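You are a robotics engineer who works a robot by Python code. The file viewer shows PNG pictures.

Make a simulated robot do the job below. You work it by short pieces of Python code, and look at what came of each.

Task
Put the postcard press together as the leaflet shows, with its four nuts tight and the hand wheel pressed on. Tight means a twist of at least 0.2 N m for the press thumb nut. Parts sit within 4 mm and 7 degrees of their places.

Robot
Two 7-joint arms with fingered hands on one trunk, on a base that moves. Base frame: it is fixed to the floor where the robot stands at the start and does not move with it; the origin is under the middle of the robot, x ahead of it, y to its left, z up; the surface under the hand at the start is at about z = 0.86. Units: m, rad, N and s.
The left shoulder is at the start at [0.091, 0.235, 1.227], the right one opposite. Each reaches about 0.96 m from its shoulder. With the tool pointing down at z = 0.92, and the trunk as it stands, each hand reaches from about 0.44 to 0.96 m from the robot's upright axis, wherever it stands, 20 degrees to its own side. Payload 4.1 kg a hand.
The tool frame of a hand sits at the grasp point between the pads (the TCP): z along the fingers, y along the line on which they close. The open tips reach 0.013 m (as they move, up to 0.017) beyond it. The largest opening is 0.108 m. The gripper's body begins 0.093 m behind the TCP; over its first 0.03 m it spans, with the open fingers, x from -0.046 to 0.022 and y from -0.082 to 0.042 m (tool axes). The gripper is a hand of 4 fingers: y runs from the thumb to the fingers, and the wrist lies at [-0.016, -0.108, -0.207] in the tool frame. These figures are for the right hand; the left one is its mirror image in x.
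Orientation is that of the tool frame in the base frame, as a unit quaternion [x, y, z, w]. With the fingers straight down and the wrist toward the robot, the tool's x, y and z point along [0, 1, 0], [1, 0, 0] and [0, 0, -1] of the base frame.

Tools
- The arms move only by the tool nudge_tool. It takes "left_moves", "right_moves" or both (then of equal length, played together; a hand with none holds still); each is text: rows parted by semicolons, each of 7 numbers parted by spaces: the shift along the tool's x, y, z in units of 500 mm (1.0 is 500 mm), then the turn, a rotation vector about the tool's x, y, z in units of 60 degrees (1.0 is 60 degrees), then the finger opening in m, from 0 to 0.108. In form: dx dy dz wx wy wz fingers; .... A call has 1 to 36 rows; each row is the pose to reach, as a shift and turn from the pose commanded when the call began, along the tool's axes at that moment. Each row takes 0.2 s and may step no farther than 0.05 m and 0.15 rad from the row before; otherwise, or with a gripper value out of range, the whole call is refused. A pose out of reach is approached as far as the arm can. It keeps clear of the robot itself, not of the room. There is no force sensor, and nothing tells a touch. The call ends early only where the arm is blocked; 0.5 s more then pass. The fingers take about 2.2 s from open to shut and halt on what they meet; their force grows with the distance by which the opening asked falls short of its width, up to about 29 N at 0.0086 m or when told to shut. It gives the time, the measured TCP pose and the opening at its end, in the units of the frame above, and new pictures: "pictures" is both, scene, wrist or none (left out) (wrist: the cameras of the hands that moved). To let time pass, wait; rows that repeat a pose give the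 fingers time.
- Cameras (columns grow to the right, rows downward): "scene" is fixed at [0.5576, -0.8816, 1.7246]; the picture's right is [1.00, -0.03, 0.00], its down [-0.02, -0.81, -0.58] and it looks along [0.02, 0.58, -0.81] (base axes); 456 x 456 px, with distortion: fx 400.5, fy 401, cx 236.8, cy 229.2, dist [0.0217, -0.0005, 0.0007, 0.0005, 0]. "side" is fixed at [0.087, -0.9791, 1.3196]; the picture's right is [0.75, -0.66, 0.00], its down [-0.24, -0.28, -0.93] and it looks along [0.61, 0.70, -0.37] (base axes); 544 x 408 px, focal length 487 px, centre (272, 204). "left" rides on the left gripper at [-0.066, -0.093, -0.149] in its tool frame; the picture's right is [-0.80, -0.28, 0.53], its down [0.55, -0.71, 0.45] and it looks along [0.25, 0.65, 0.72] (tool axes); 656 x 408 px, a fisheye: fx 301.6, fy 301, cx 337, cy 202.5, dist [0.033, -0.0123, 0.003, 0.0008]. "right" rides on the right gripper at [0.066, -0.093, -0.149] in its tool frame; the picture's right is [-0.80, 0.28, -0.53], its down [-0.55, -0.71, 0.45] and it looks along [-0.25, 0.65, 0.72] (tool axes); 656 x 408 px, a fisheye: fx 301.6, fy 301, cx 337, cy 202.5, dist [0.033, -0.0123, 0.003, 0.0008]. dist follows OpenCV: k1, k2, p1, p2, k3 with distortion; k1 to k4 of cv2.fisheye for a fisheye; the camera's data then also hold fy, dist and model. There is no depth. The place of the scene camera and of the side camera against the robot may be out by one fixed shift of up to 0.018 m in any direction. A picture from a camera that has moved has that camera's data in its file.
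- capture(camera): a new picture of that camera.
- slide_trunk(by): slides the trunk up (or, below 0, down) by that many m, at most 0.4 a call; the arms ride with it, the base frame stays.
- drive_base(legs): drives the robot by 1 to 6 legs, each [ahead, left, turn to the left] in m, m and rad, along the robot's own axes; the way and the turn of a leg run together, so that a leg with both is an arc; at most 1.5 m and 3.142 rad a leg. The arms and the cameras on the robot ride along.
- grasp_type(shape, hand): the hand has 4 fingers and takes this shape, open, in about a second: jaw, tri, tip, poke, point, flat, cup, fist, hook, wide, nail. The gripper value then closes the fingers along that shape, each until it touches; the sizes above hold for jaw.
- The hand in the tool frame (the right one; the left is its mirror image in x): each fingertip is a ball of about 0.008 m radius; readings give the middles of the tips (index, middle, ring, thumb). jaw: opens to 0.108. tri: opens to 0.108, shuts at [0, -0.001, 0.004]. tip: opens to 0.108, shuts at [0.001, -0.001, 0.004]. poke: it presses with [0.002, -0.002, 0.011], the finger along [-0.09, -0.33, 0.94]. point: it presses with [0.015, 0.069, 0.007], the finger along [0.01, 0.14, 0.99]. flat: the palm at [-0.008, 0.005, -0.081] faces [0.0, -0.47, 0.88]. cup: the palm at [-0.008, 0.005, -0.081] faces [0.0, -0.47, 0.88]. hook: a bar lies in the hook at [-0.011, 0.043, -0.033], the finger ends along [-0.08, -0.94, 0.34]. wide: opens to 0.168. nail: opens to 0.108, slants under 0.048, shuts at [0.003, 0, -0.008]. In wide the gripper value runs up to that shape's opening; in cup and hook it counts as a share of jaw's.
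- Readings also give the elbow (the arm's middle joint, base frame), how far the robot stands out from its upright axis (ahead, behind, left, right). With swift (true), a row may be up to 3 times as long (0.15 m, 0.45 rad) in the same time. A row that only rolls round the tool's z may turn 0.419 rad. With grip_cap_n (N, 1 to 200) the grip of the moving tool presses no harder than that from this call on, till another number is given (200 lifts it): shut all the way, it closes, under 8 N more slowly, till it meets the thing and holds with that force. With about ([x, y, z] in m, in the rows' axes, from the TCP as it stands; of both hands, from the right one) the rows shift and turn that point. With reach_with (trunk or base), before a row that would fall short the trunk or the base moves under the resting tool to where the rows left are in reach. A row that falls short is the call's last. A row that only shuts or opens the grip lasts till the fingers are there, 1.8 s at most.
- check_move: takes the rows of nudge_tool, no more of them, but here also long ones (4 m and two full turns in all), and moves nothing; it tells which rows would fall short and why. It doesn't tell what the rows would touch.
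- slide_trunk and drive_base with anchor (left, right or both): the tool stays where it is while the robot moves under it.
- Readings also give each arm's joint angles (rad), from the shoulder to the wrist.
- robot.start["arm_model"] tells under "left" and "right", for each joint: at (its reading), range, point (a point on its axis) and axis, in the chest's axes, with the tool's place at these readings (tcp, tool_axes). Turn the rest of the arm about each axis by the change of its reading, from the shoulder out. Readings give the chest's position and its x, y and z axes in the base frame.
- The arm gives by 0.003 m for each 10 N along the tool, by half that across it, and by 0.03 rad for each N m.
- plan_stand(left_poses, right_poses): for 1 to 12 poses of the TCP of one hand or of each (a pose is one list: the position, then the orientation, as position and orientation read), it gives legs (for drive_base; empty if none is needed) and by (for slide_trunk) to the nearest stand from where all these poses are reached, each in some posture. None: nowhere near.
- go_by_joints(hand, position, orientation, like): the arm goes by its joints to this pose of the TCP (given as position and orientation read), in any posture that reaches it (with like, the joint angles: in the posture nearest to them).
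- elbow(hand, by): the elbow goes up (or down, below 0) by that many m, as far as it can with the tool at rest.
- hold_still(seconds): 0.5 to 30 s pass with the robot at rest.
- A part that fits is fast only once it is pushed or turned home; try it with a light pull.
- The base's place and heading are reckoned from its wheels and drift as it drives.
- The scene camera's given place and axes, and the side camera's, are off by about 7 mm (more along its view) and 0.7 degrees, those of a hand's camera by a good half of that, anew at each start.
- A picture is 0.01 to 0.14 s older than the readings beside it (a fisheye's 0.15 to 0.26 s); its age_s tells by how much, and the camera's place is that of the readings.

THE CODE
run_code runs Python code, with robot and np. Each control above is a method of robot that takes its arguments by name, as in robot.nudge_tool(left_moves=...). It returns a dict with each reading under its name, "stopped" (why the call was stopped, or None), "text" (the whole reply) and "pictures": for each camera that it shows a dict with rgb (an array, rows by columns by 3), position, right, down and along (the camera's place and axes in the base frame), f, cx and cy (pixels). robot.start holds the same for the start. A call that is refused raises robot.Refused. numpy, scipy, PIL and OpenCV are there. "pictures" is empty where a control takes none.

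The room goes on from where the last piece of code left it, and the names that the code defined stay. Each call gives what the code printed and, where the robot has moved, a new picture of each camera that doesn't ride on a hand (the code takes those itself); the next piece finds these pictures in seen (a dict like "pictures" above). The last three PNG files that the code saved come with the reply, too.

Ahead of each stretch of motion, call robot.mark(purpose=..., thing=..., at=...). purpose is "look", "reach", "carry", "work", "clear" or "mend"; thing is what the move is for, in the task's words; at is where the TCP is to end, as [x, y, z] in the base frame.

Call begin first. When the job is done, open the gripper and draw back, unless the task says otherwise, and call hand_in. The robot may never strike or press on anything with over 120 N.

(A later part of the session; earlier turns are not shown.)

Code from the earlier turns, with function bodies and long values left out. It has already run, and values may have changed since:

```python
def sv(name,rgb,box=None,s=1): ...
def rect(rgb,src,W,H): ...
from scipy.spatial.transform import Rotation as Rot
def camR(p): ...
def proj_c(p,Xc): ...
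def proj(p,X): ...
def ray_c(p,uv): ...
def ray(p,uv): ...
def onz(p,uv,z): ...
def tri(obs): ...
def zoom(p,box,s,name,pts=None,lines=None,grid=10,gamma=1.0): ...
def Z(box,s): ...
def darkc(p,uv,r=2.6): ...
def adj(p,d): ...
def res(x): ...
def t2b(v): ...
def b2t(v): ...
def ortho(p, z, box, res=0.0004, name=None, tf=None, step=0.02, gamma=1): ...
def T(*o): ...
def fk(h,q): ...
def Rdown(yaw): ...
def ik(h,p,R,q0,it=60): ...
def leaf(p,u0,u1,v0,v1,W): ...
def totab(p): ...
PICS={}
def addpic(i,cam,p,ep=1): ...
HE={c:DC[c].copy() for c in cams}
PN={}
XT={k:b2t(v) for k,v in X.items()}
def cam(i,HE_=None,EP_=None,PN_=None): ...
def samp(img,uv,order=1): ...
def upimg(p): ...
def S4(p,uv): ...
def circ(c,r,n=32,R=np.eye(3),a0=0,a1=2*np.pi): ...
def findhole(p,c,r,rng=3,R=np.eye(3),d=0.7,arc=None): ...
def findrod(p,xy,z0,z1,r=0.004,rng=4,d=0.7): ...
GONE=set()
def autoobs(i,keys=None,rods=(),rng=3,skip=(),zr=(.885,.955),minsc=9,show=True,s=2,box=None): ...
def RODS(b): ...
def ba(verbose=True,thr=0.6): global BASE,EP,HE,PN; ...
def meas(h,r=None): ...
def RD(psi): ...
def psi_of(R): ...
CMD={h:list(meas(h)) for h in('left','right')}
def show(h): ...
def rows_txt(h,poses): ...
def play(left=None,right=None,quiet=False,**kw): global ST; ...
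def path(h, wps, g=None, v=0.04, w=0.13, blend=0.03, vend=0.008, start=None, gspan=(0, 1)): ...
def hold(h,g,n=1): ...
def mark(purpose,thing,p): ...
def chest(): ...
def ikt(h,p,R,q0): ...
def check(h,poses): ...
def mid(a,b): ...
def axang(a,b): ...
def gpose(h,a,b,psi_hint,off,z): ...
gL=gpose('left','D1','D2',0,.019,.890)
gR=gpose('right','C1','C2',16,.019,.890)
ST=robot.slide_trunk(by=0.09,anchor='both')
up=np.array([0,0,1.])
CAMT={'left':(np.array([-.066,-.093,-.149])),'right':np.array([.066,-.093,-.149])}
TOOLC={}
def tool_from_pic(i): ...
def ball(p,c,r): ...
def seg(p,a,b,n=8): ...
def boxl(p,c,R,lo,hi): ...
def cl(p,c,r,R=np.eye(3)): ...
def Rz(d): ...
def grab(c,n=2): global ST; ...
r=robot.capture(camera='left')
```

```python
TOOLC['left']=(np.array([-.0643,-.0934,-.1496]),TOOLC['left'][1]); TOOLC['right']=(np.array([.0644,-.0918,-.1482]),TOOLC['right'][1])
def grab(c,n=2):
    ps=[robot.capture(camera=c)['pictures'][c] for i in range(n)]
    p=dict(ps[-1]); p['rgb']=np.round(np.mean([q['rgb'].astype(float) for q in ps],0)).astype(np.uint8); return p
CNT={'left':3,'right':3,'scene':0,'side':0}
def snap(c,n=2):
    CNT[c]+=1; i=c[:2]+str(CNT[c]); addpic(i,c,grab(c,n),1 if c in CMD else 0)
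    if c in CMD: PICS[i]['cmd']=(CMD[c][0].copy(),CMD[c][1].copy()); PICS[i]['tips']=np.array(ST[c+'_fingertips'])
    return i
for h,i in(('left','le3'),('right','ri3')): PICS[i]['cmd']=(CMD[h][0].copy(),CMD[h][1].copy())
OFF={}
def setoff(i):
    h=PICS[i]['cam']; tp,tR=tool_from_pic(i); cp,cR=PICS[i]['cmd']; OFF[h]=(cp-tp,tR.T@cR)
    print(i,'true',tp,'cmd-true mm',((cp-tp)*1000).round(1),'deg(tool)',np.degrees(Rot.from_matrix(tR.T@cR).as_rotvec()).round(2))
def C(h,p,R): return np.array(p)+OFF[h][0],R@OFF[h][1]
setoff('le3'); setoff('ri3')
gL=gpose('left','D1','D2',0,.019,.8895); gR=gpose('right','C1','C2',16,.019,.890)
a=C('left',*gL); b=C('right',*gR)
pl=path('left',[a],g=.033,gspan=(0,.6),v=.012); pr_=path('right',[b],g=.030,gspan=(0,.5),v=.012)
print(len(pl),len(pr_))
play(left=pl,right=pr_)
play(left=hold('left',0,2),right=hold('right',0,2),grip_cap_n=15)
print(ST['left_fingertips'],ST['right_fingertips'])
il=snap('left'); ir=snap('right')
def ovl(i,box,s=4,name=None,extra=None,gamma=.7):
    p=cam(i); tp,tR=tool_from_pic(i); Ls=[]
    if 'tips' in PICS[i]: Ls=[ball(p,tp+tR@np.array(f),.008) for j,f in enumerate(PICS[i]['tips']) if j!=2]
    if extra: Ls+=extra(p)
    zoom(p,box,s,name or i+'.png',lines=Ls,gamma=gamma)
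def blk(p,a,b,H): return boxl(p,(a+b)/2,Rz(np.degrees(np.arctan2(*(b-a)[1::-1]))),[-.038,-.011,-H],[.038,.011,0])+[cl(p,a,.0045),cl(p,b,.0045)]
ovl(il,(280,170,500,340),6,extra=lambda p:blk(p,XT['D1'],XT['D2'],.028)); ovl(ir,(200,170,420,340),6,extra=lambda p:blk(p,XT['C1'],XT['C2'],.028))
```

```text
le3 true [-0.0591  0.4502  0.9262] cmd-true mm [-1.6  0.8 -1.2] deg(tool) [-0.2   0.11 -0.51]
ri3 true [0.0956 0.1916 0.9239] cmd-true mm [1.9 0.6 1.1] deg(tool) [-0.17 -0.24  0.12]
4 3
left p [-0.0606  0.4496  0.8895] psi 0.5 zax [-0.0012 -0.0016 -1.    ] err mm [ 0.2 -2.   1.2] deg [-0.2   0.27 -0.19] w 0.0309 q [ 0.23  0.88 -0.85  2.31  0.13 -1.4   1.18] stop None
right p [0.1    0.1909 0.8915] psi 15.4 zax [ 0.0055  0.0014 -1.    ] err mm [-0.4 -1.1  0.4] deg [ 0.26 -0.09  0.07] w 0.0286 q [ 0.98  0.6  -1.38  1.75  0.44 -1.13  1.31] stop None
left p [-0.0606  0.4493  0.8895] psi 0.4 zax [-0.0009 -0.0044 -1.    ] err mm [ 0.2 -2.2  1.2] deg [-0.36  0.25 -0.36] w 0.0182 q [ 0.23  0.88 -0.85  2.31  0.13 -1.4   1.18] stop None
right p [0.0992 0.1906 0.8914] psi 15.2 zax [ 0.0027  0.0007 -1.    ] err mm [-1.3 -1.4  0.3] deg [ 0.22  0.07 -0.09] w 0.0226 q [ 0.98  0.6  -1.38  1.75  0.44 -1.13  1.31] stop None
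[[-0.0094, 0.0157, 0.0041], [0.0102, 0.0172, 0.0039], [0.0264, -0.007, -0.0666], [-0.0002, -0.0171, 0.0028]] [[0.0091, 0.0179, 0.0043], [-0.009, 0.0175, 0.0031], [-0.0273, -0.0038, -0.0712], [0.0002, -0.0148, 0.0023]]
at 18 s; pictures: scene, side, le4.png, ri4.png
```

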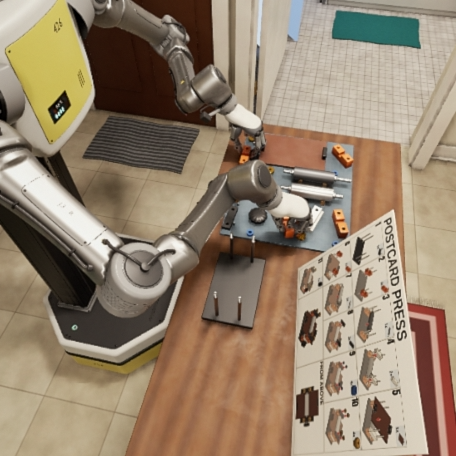

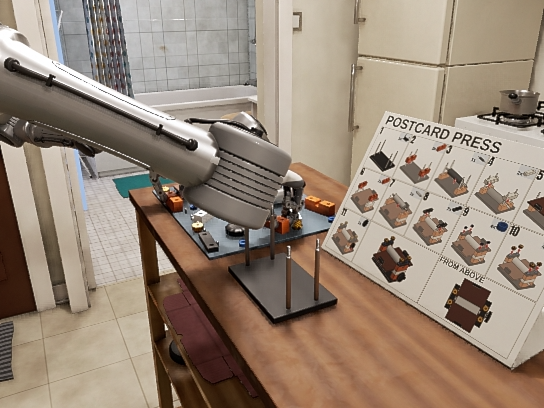

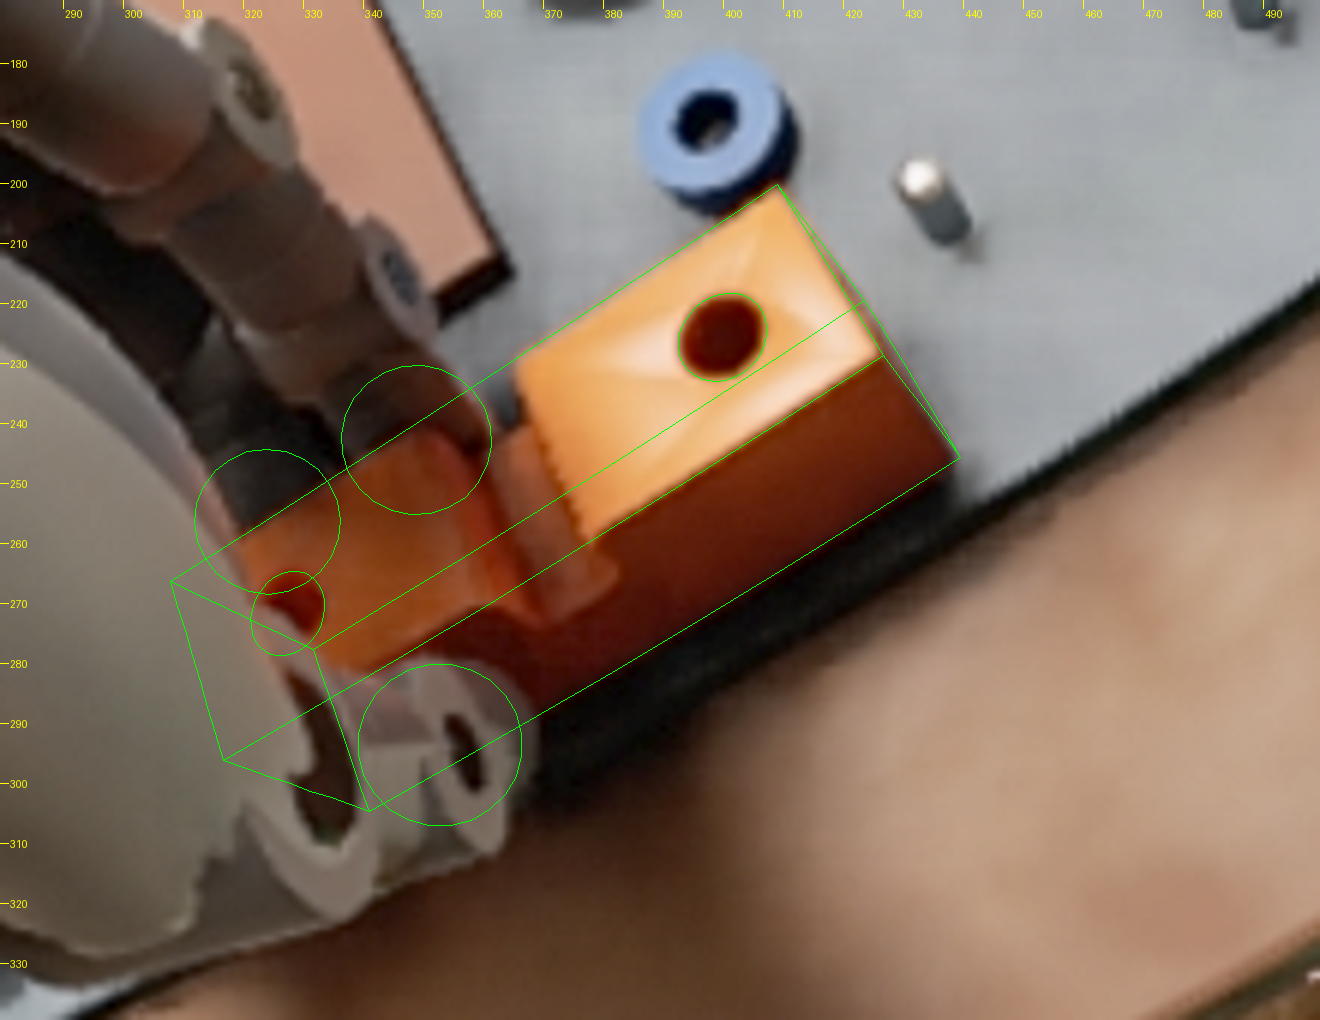

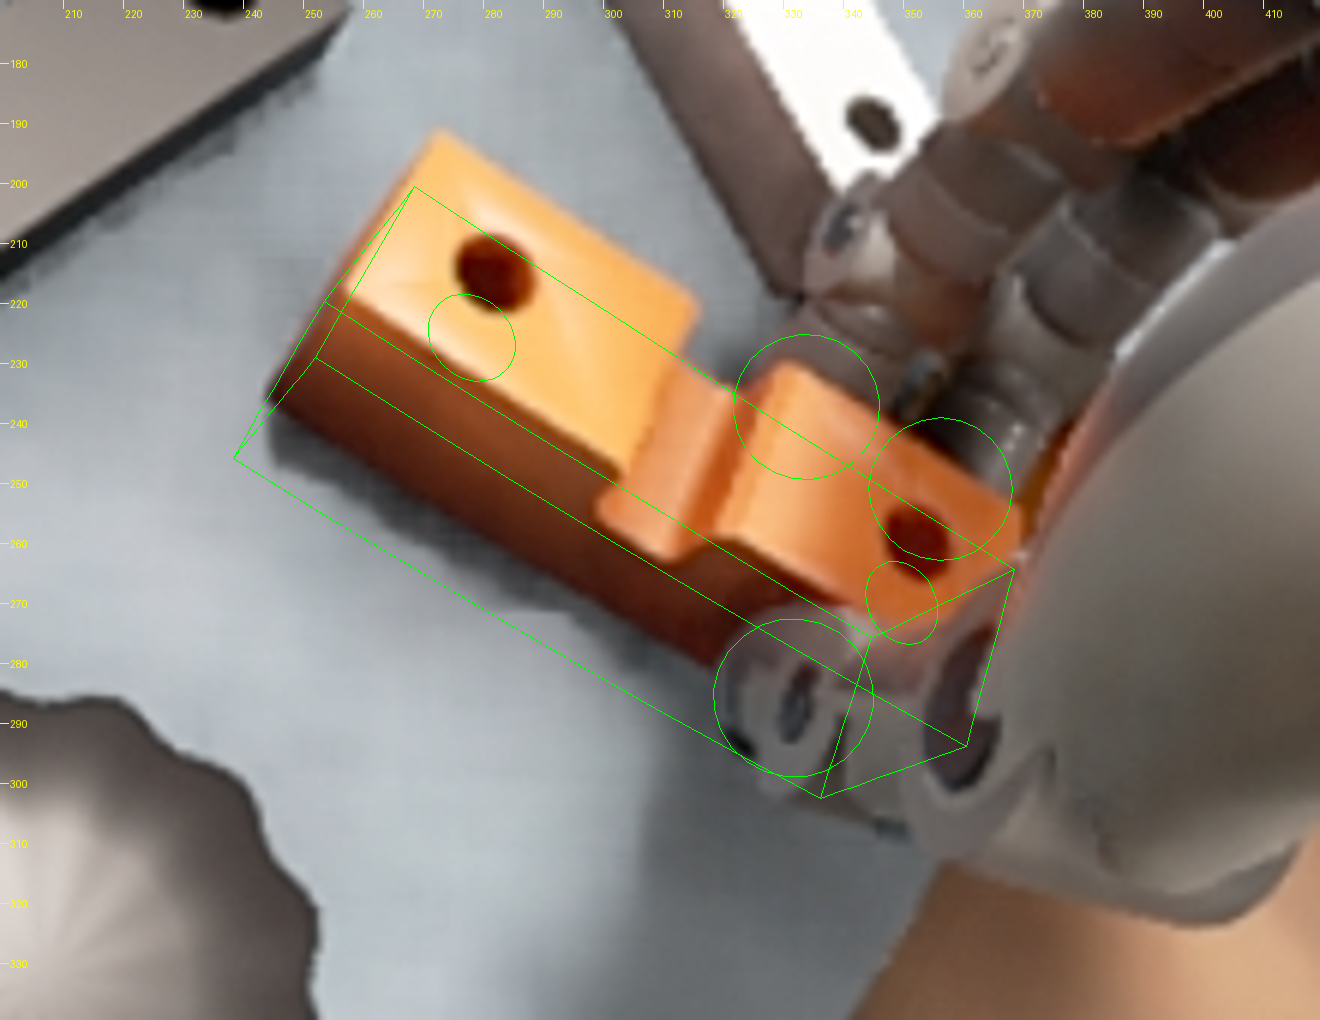

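```python
GONE|={'C1','C2','D1','D2'}
autoobs(il,keys=['R1','N2','W11','W12','N3','S11','S12'],rng=3); autoobs(ir,keys=['S11','S12','W21','W22','W11','W12','N3','N2'],rng=3); ba()
def L_(a,b,n=None):
    a,b=np.array(a,float),np.array(b,float); n=n or max(3,int(np.linalg.norm(b-a)/.0015)); t=(np.arange(n)+.5)/n
    P_=a+t[:,None]*(b-a); return P_,np.tile((b-a)/np.linalg.norm(b-a),(n,1))
def C_(c,r,a0=0,a1=360,n=20,R=np.eye(3)):
    a=np.radians(np.linspace(a0,a1,n,endpoint=False)); return np.array(c)+np.stack([r*np.cos(a),r*np.sin(a),0*a],1)@R.T,np.stack([-np.sin(a),np.cos(a),0*a],1)@R.T
def edgepts(p,W,Tn,rng):
    uv=proj(p,W); t=proj(p,W+Tn*1e-4)-uv; n=np.stack([t[:,1],-t[:,0]],1); n/=np.linalg.norm(n,axis=1,keepdims=True); tt=np.stack([-n[:,1],n[:,0]],1)
    a=np.arange(-rng,rng+1e-6,.1); g=0
    for o in(-.7,0,.7):
        q=uv[:,None]+a[None,:,None]*n[:,None]+o*tt[:,None]
        g=g+np.sqrt(np.clip(S4(p,q+.6*n[:,None]),0,None)+8)-np.sqrt(np.clip(S4(p,q-.6*n[:,None]),0,None)+8)
    g=np.linalg.norm(g,axis=-1)/3; j=(g*np.exp(-.5*(a/(rng*1.2))**2)).argmax(1)
    for it in range(12):
        r_=np.arange(len(j)); jl=np.clip(j-1,0,len(a)-1); jr=np.clip(j+1,0,len(a)-1); j=np.where(g[r_,jl]>g[r_,j],jl,np.where(g[r_,jr]>g[r_,j],jr,j))
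    gm=g[np.arange(len(j)),j]; ok=(j>0)&(j<len(a)-1)&(gm>.35)
    return uv+a[j][:,None]*n,n,ok,gm
def fit(views,t0,R0,sig=(.003,.003,.001,.03,.03,.05),rngs=(4,2.5,1.5,1.2),prior=None,verbose=True):
    # views: list of (cam, edges); pose = t0+dx, rot(world)*R0
    x=np.zeros(6); sig=np.array(sig)
    def pose(x): return t0+x[:3],Rot.from_rotvec(x[3:]).as_matrix()@R0
    V=[(p,np.vstack([e[0] for e in ed]),np.vstack([e[1] for e in ed])) for p,ed in views]
    for rng in rngs:
        t,R=pose(x); M=[edgepts(p,t+Pm@R.T,Tm@R.T,rng) for p,Pm,Tm in V]
        def f(x):
            t,R=pose(x); return np.concatenate([(((proj(p,t+Pm@R.T)-m[0])*m[1]).sum(1))[m[2]] for (p,Pm,Tm),m in zip(V,M)])
        for it in range(5):
            r=f(x); J=np.stack([(f(x+1e-6*e)-r)/1e-6 for e in np.eye(6)],1); w=1/(1+(r/max(.35,rng/5))**2)/.6**2
            H=(J*w[:,None]).T@J+np.diag(1/sig**2); x=x-np.linalg.solve(H,(J*w[:,None]).T@r+x/sig**2)
    t,R=pose(x); r=f(x)
    if verbose: print('fit t',t,'d mm',(x[:3]*1000).round(1),'rot deg',np.degrees(x[3:]).round(2),'med',np.median(np.abs(r)).round(2),'n',len(r),'sd',(np.sqrt(np.diag(np.linalg.inv(H)))*[1e3,1e3,1e3,57,57,57]).round(2))
    return t,R
def elines(p,ed,t,R): return [proj(p,t+e[0]@R.T) for e in ed]
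# part frame: origin top centre, x to the camera side, z up; s=+1 if the thumb side is +y
def m_block(s,H=.028,notch=True,hw=.011,hl=.038,far=True,hole2=True,rh=.0044):
    g=.007 if notch else 0
    ed=[L_([hl,-hw+.001,0],[hl,hw-.001,0]),L_([g,hw,0],[hl-.001,hw,0]),L_([g,-hw,0],[hl-.001,-hw,0]),C_([.026,0,0],rh),L_([-.004,s*hw,-H],[hl-.001,s*hw,-H]),L_([hl,s*hw,-.002],[hl,s*hw,-H+.002])]
    if far: ed+=[L_([-.02,s*hw,0],[-g,s*hw,0]),L_([-.028,-s*hw,0],[-g,-s*hw,0])]
    if hole2: ed+=[C_([-.026,0,0],rh,-70-s*20,70-s*20,10)]
    return ed
def partframe(h,tR):
    x=tR[:,0]*(1 if h=='right' else -1); z=-tR[:,2]; return np.array([x,np.cross(z,x),z]).T
SG={'right':-1,'left':1}
HELD={}
def inhand(i,t,R):
    tp,tR=tool_from_pic(i); HELD[PICS[i]['cam']]=(tR.T@(t-tp),tR.T@R); print('in tool',(tR.T@(t-tp)*1000).round(1),'rot',np.degrees(Rot.from_matrix(partframe(PICS[i]['cam'],tR).T@R).as_rotvec()).round(2))
for h,i,a,b,box in(('left',il,'D1','D2',(280,170,500,340)),('right',ir,'C1','C2',(200,170,420,340))):
    tp,tR=tool_from_pic(i); p=cam(i); R0=partframe(h,RD(axang(a,b)+90)); t0=mid(a,b)+(tR[:,1]*.0055 if h=='right' else 0)
    print(h,tp,R0[:,1]@tR[:,1]); ed=m_block(SG[h])
    t,R=fit([(p,ed)],t0,R0,sig=(.003,.003,.0005,.03,.03,.05)); inhand(i,t,R)
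    zoom(p,box,6,i+'.png',lines=elines(p,ed,t,R),gamma=.7)
```

```text
le4 R1(0.1,1.5|17) N2(0.6,1.2|13) W11(0.2,1.6|19) W12(-0.1,1.6|20) N3(-0.3,1.5|11) S11(0.1,1.1|12) S12(-0.0,1.2|13)
ri4 S11(1.2,-1.4|14) S12(1.5,-1.7|16) W21(0.9,-0.8|20) W22(0.8,-1.3|20) W11(1.8,-1.7|21) W12(1.7,-2.1|20) N2(1.7,-0.9|16)
rms 0.46 EP [-0.0013 -0.0005  0.0002] BASE [-0.0013  0.0011 -0.0113  0.0781] ztip 0.9802 sd [0.0015 0.0015 0.0019 0.0001 0.0018]
left [-0.0015 -0.0038  0.0042  0.0049  0.0058  0.0122] sd [0.0015 0.0014 0.0016 0.001  0.0014 0.0012]
right [-0.0044 -0.0021 -0.0021 -0.0031  0.0024  0.002 ] sd [0.0015 0.0016 0.0016 0.0012 0.001  0.0012]
z [np.float64(0.8919), np.float64(0.885), np.float64(0.8759), np.float64(0.8801), np.float64(0.8722)]

left [-0.0601  0.4497  0.8891] 0.9999994761370923
fit t [-0.0575  0.4319  0.8921] d mm [ 0.9 -0.2  0.2] rot deg [-0.08  1.66 -0.38] med 0.18 n 130 sd [0.23 0.08 0.36 0.32 0.29 0.23]
in tool [-17.9   2.5  -3. ] rot [-1.65  0.19 -0.44]
right [0.0997 0.1904 0.8895] -0.9999937824163941
fit t [0.0998 0.2122 0.8921] d mm [0.3 1.1 0.1] rot deg [-2.41 -1.35 -1.79] med 0.11 n 119 sd [0.23 0.08 0.33 0.34 0.36 0.24]
in tool [20.9  5.8 -2.5] rot [-0.6  2.7 -1.6]
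at 18 s; pictures: le4.png, ri4.png
```

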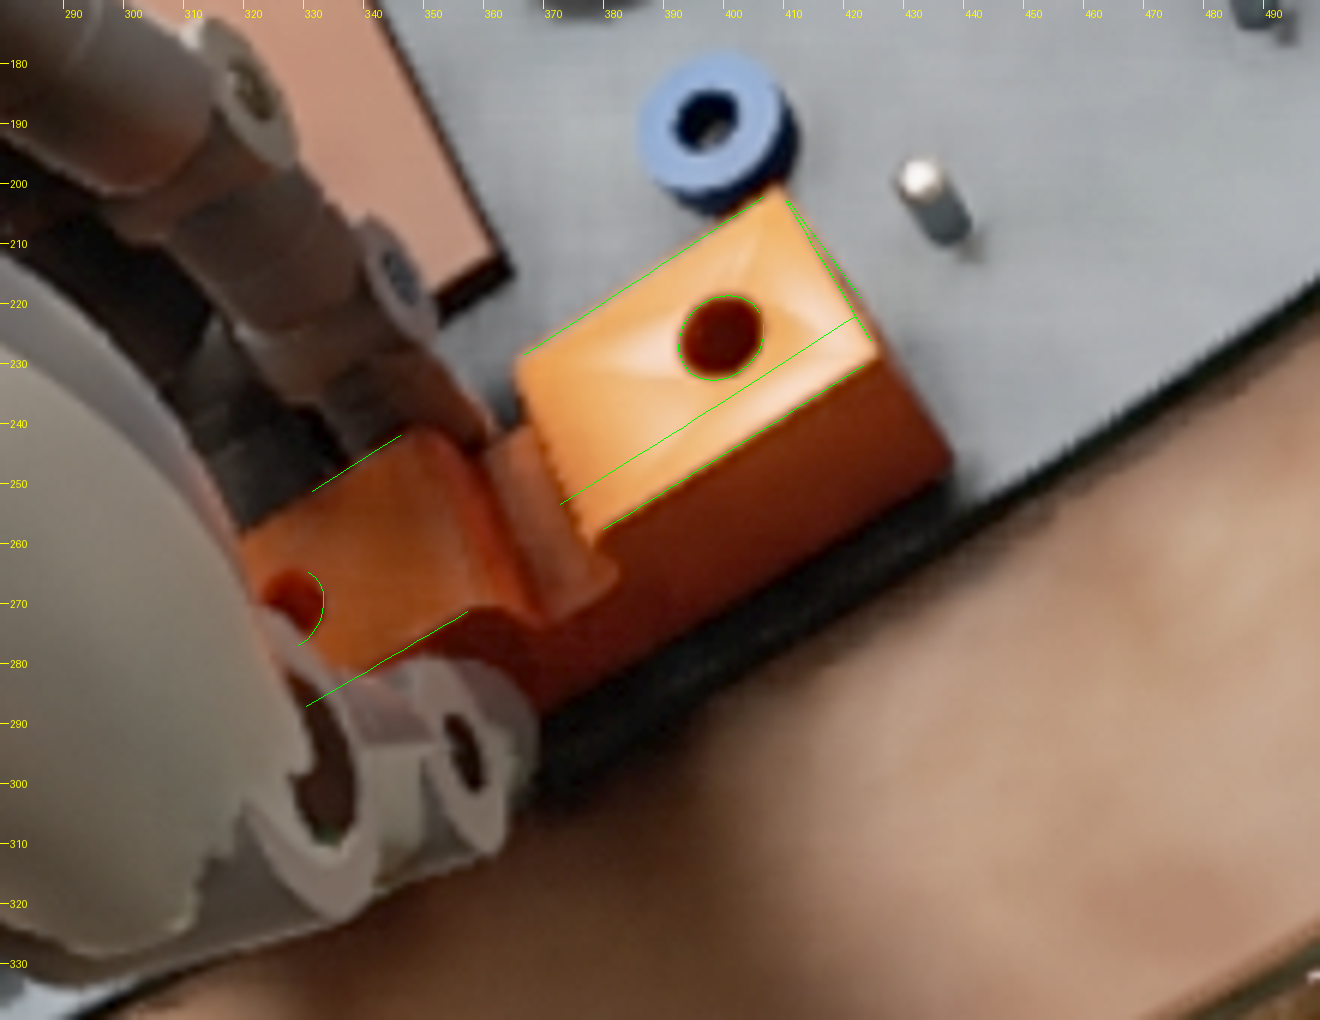

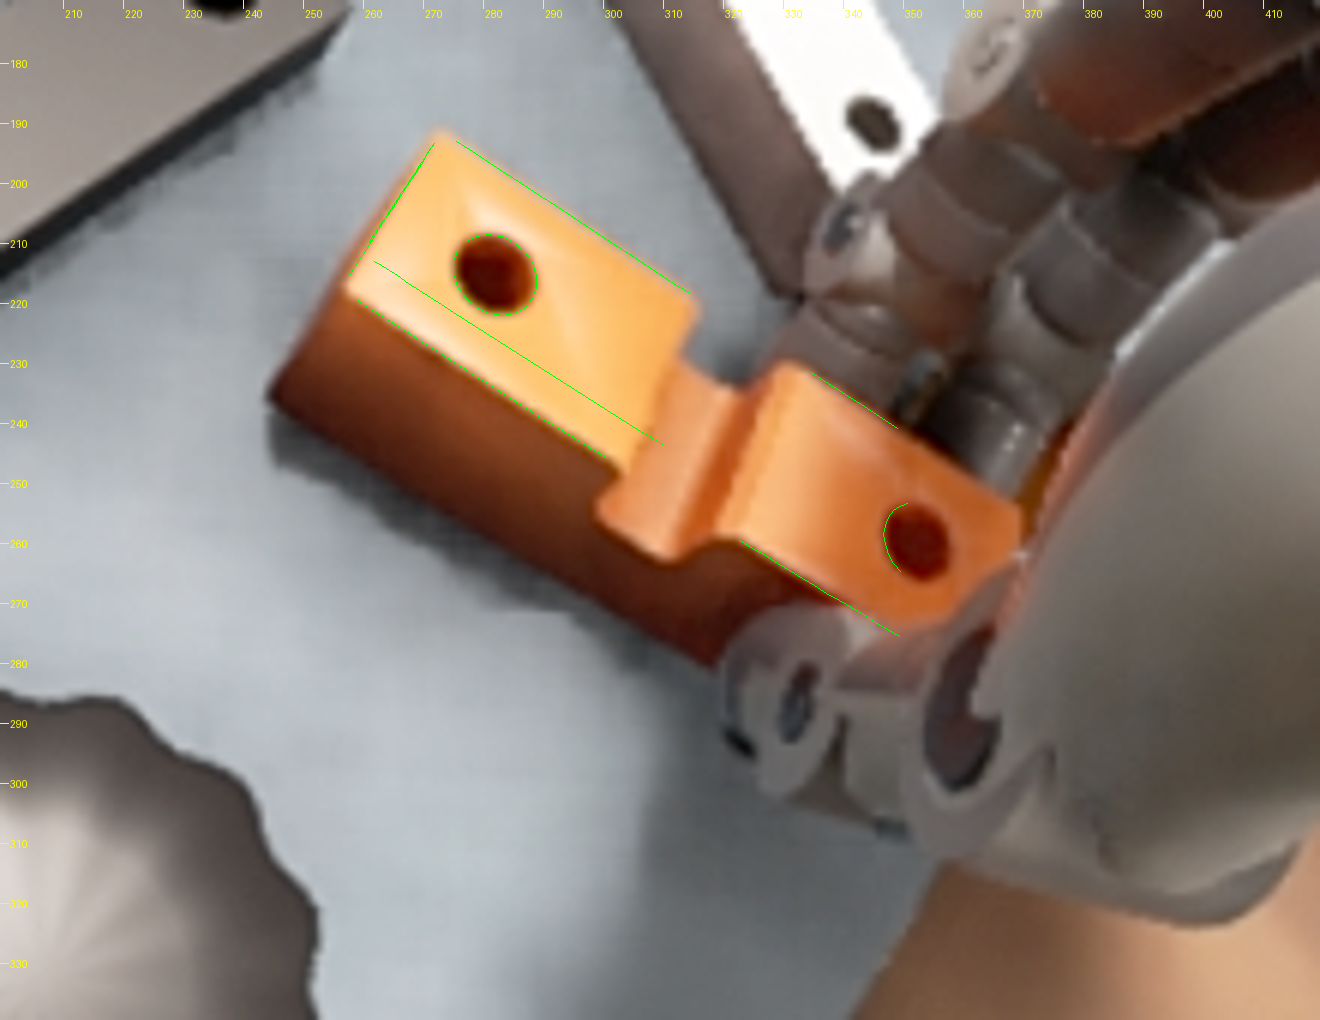

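```python
SG={'right':1,'left':-1}
def resid(p,ed,t,R):
    o=[]
    for Pm,Tm in ed:
        W=t+Pm@R.T; u,n,ok,g=edgepts(p,W,Tm@R.T,1.8); r=((u-proj(p,W))*n).sum(1); o.append(round(float(np.median(r[ok])),2) if ok.any() else None)
    return o
for h,i,a,b in(('left','le3','D1','D2'),('right','ri3','C1','C2')):
    p=cam(i); R0=partframe(h,RD(axang(a,b)+90)); t0=mid(a,b); ed=m_block(SG[h])
    print(resid(p,ed,t0,R0)); fit([(p,ed)],t0,R0,sig=(.003,.003,.005,.05,.05,.05))
for h,i,a,b,box in(('left',il,'D1','D2',(280,170,500,340)),('right',ir,'C1','C2',(200,170,420,340))):
    tp,tR=tool_from_pic(i); p=cam(i); R0=partframe(h,RD(axang(a,b)+90)); t0=mid(a,b)+(tR[:,1]*.0055 if h=='right' else 0)
    ed=m_block(SG[h])
    t,R=fit([(p,ed)],t0,R0,sig=(.005,.005,.005,.05,.05,.05)); inhand(i,t,R); print(resid(p,ed,t,R))
    zoom(p,box,6,i+'.png',lines=elines(p,ed,t,R),gamma=.7)
```

```text
[-0.2, -0.1, -0.45, 0.4, 0.2, 0.1, -0.2, -0.2, 0.1]
fit t [-0.0586  0.432   0.8921] d mm [-0.3 -0.1  0.2] rot deg [ 0.27 -0.89 -0.01] med 0.11 n 148 sd [0.25 0.1  0.52 0.58 0.26 0.31]
[0.1, 0.3, 0.0, 0.4, -0.4, -0.1, 0.15, -0.3, 0.15]
fit t [0.0939 0.2096 0.8924] d mm [-0.3 -0.   0.5] rot deg [ 0.06 -1.02  0.07] med 0.11 n 147 sd [0.28 0.08 0.52 0.59 0.29 0.34]
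fit t [-0.0576  0.4318  0.8923] d mm [ 0.8 -0.3  0.4] rot deg [ 0.02  1.19 -0.1 ] med 0.19 n 146 sd [0.24 0.08 0.39 0.5  0.24 0.34]
in tool [-18.    2.4  -3.2] rot [-1.17  0.29 -0.16]
[0.2, -0.1, 0.0, 0.4, 0.1, 0.2, 0.3, 0.0, 0.15]
fit t [0.0991 0.2122 0.8931] d mm [-0.4  1.1  1.1] rot deg [-0.74 -0.3  -0.64] med 0.11 n 146 sd [0.25 0.08 0.36 0.5  0.25 0.36]
in tool [21.2  5.1 -3.5] rot [-0.02  0.81 -0.45]
[0.1, 0.0, 0.0, 0.4, 0.0, -0.3, -0.1, -0.05, 0.2]
at 18 s; pictures: le4.png, ri4.png
```

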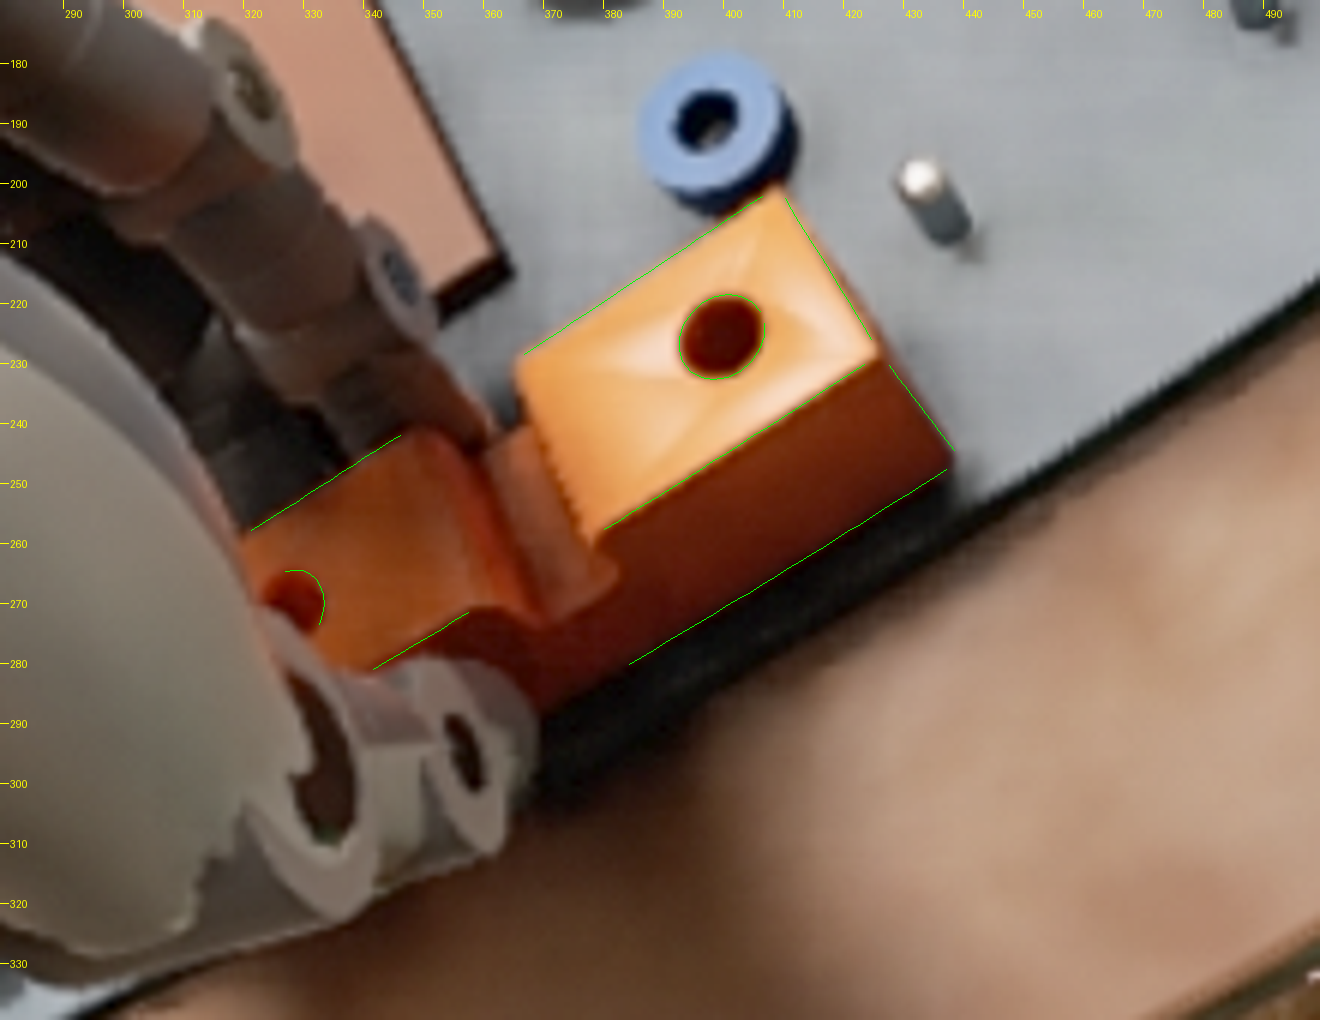

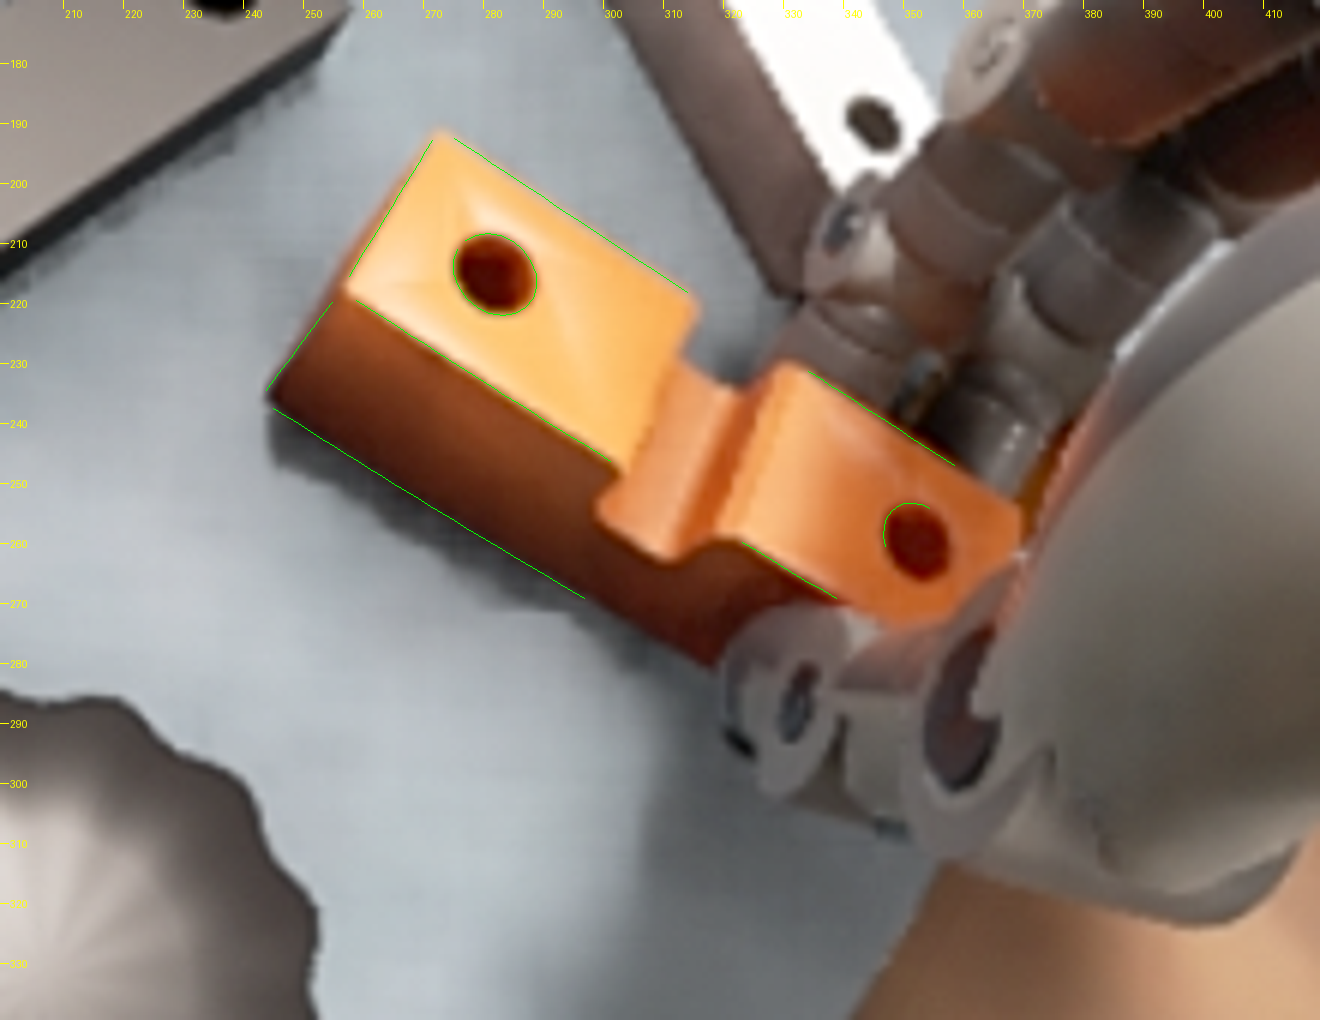

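```python
PAIR={'left':('T1','T2'),'right':('T3','T4')}
def seat(h,pair,ztop):
    a,b=PAIR[pair]; c=mid(a,b); c[2]=ztop; x=XT[a]-XT[b]; x[2]=0; x/=np.linalg.norm(x)   # part x toward the robot
    return c,np.array([x,np.cross(up,x),up]).T
def tool_for(h,t,R):
    ht,hR=HELD[h]; tR=R@hR.T; return t-tR@ht,tR
setoff(il); setoff(ir)
aL=C('left',*tool_for('left',*seat('left','left',1.018))); aR=C('right',*tool_for('right',*seat('right','right',1.018)))
print(aL[0],aR[0],psi_of(aL[1]),psi_of(aR[1]))
pL,pR=CMD['left'][0],CMD['right'][0]
wl=[(pL+up*.05,None),(np.array([-.01,.33,1.03]),RD(-35)),(aL[0]+[0,.05,.03],aL[1]),aL]
wr=[(pR+up*.06,None),(np.array([.075,.15,1.055]),RD(30)),(aR[0]+[0,.02,.035],aR[1]),aR]
pl=path('left',wl); pr_=path('right',wr); print(len(pl),len(pr_))
n=max(len(pl),len(pr_)); pl2=pl+[pl[-1]]*(n-len(pl)); pr2=pr_+[pr_[-1]]*(n-len(pr_))
print(robot.check_move(left_moves=rows_txt('left',pl2),right_moves=rows_txt('right',pr2))['text'][:500])
```

```text
le4 true [-0.0601  0.4497  0.8891] cmd-true mm [-0.7  1.8 -0.8] deg(tool) [-0.22  0.38 -0.52]
ri4 true [0.0997 0.1904 0.8895] cmd-true mm [0.7 1.5 1.6] deg(tool) [-0.09 -0.25 -0.14]
[0.0169 0.0832 1.0139] [ 0.0197 -0.0806  1.0158] -89.96614888447844 89.94366775580671
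18 16
every row is in reach
left fingertips at the last pose, as now bent (base frame): [[0.612, -0.371, 1.012], [0.63, -0.376, 1.012], [0.653, -0.354, 1.082], [0.628, -0.341, 1.012]]
right fingertips at the last pose, as now bent (base frame): [[0.586, -0.497, 1.012], [0.603, -0.501, 1.013], [0.616, -0.527, 1.086], [0.587, -0.531, 1.014]]
at 18 s; pictures: scene, side
```

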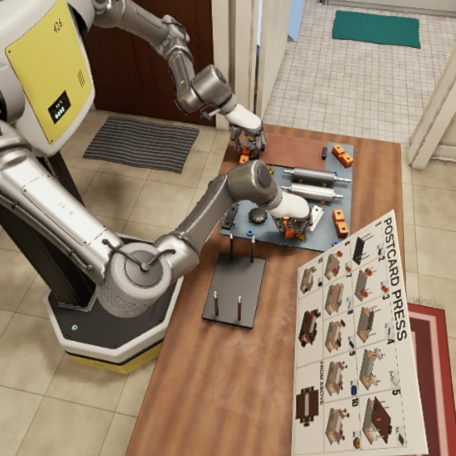

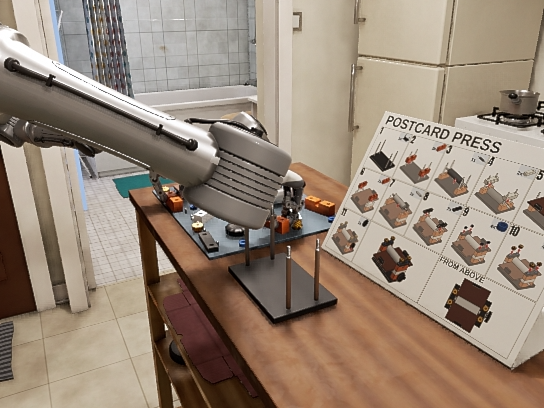

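```python
_play=play
def play(left=None,right=None,quiet=False,**kw):
    r=_play(left,right,quiet,**kw)
    for h,v in(('left',left),('right',right)):
        if v and np.linalg.norm(meas(h)[0]-CMD[h][0])>.007: print('!!! OFF',h,r['text'][:300])
    return r
mark('carry','orange bearing blocks',aR[0])
play(left=pl,right=pr_); print(ST['left_fingertips'],ST['right_fingertips'])
il=snap('left'); ir=snap('right')
def rodl(p,z0=.869):
    Ls=[]
    for k in('T1','T2','T3','T4'):
        c=XT[k].copy(); v=c-p['position']; v[2]=0; v/=np.linalg.norm(v); w=np.array([-v[1],v[0],0])
        for sg in(1,-1): Ls+=[seg(p,np.r_[c[:2],z0]+sg*.004*w,c-up*.016+sg*.004*w),seg(p,c-up*.016+sg*.003*w,c+sg*.003*w,3)]
        Ls+=[cl(p,c,.003)]
    return Ls
def heldpose(i):
    tp,tR=tool_from_pic(i); ht,hR=HELD[PICS[i]['cam']]; return tp+tR@ht,tR@hR
for h,i in(('left',il),('right',ir)):
    p=cam(i); t,R=heldpose(i); zoom(p,(140,100,560,408),3.5,i+'.png',lines=rodl(p)+elines(p,m_block(SG[h]),t,R),gamma=.7,grid=20)
```

```text
left p [0.0175 0.0828 1.0153] psi -90.0 zax [-0.003  -0.0265 -0.9996] err mm [ 0.6 -0.4  1.4] deg [-0.13  0.24 -0.06] w 0.0175 q [ 1.1   0.39 -1.02  1.74  1.28 -1.13 -0.16] stop None
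right p [ 0.0193 -0.0797  1.016 ] psi 89.9 zax [-0.0141  0.0004 -0.9999] err mm [-0.4  1.   0.2] deg [-0.06  0.25 -0.08] w 0.0209 q [ 1.05  1.31 -1.13  1.85  2.07 -1.02 -1.  ] stop None
[[-0.0103, 0.0162, 0.0046], [0.0102, 0.0172, 0.0039], [0.027, -0.0045, -0.0712], [-0.0002, -0.0171, 0.0028]] [[0.0095, 0.0186, 0.0034], [-0.0088, 0.0184, 0.0045], [-0.0273, -0.0038, -0.0712], [0.0002, -0.0148, 0.0023]]
at 23 s; pictures: scene, side, le5.png, ri5.png
```

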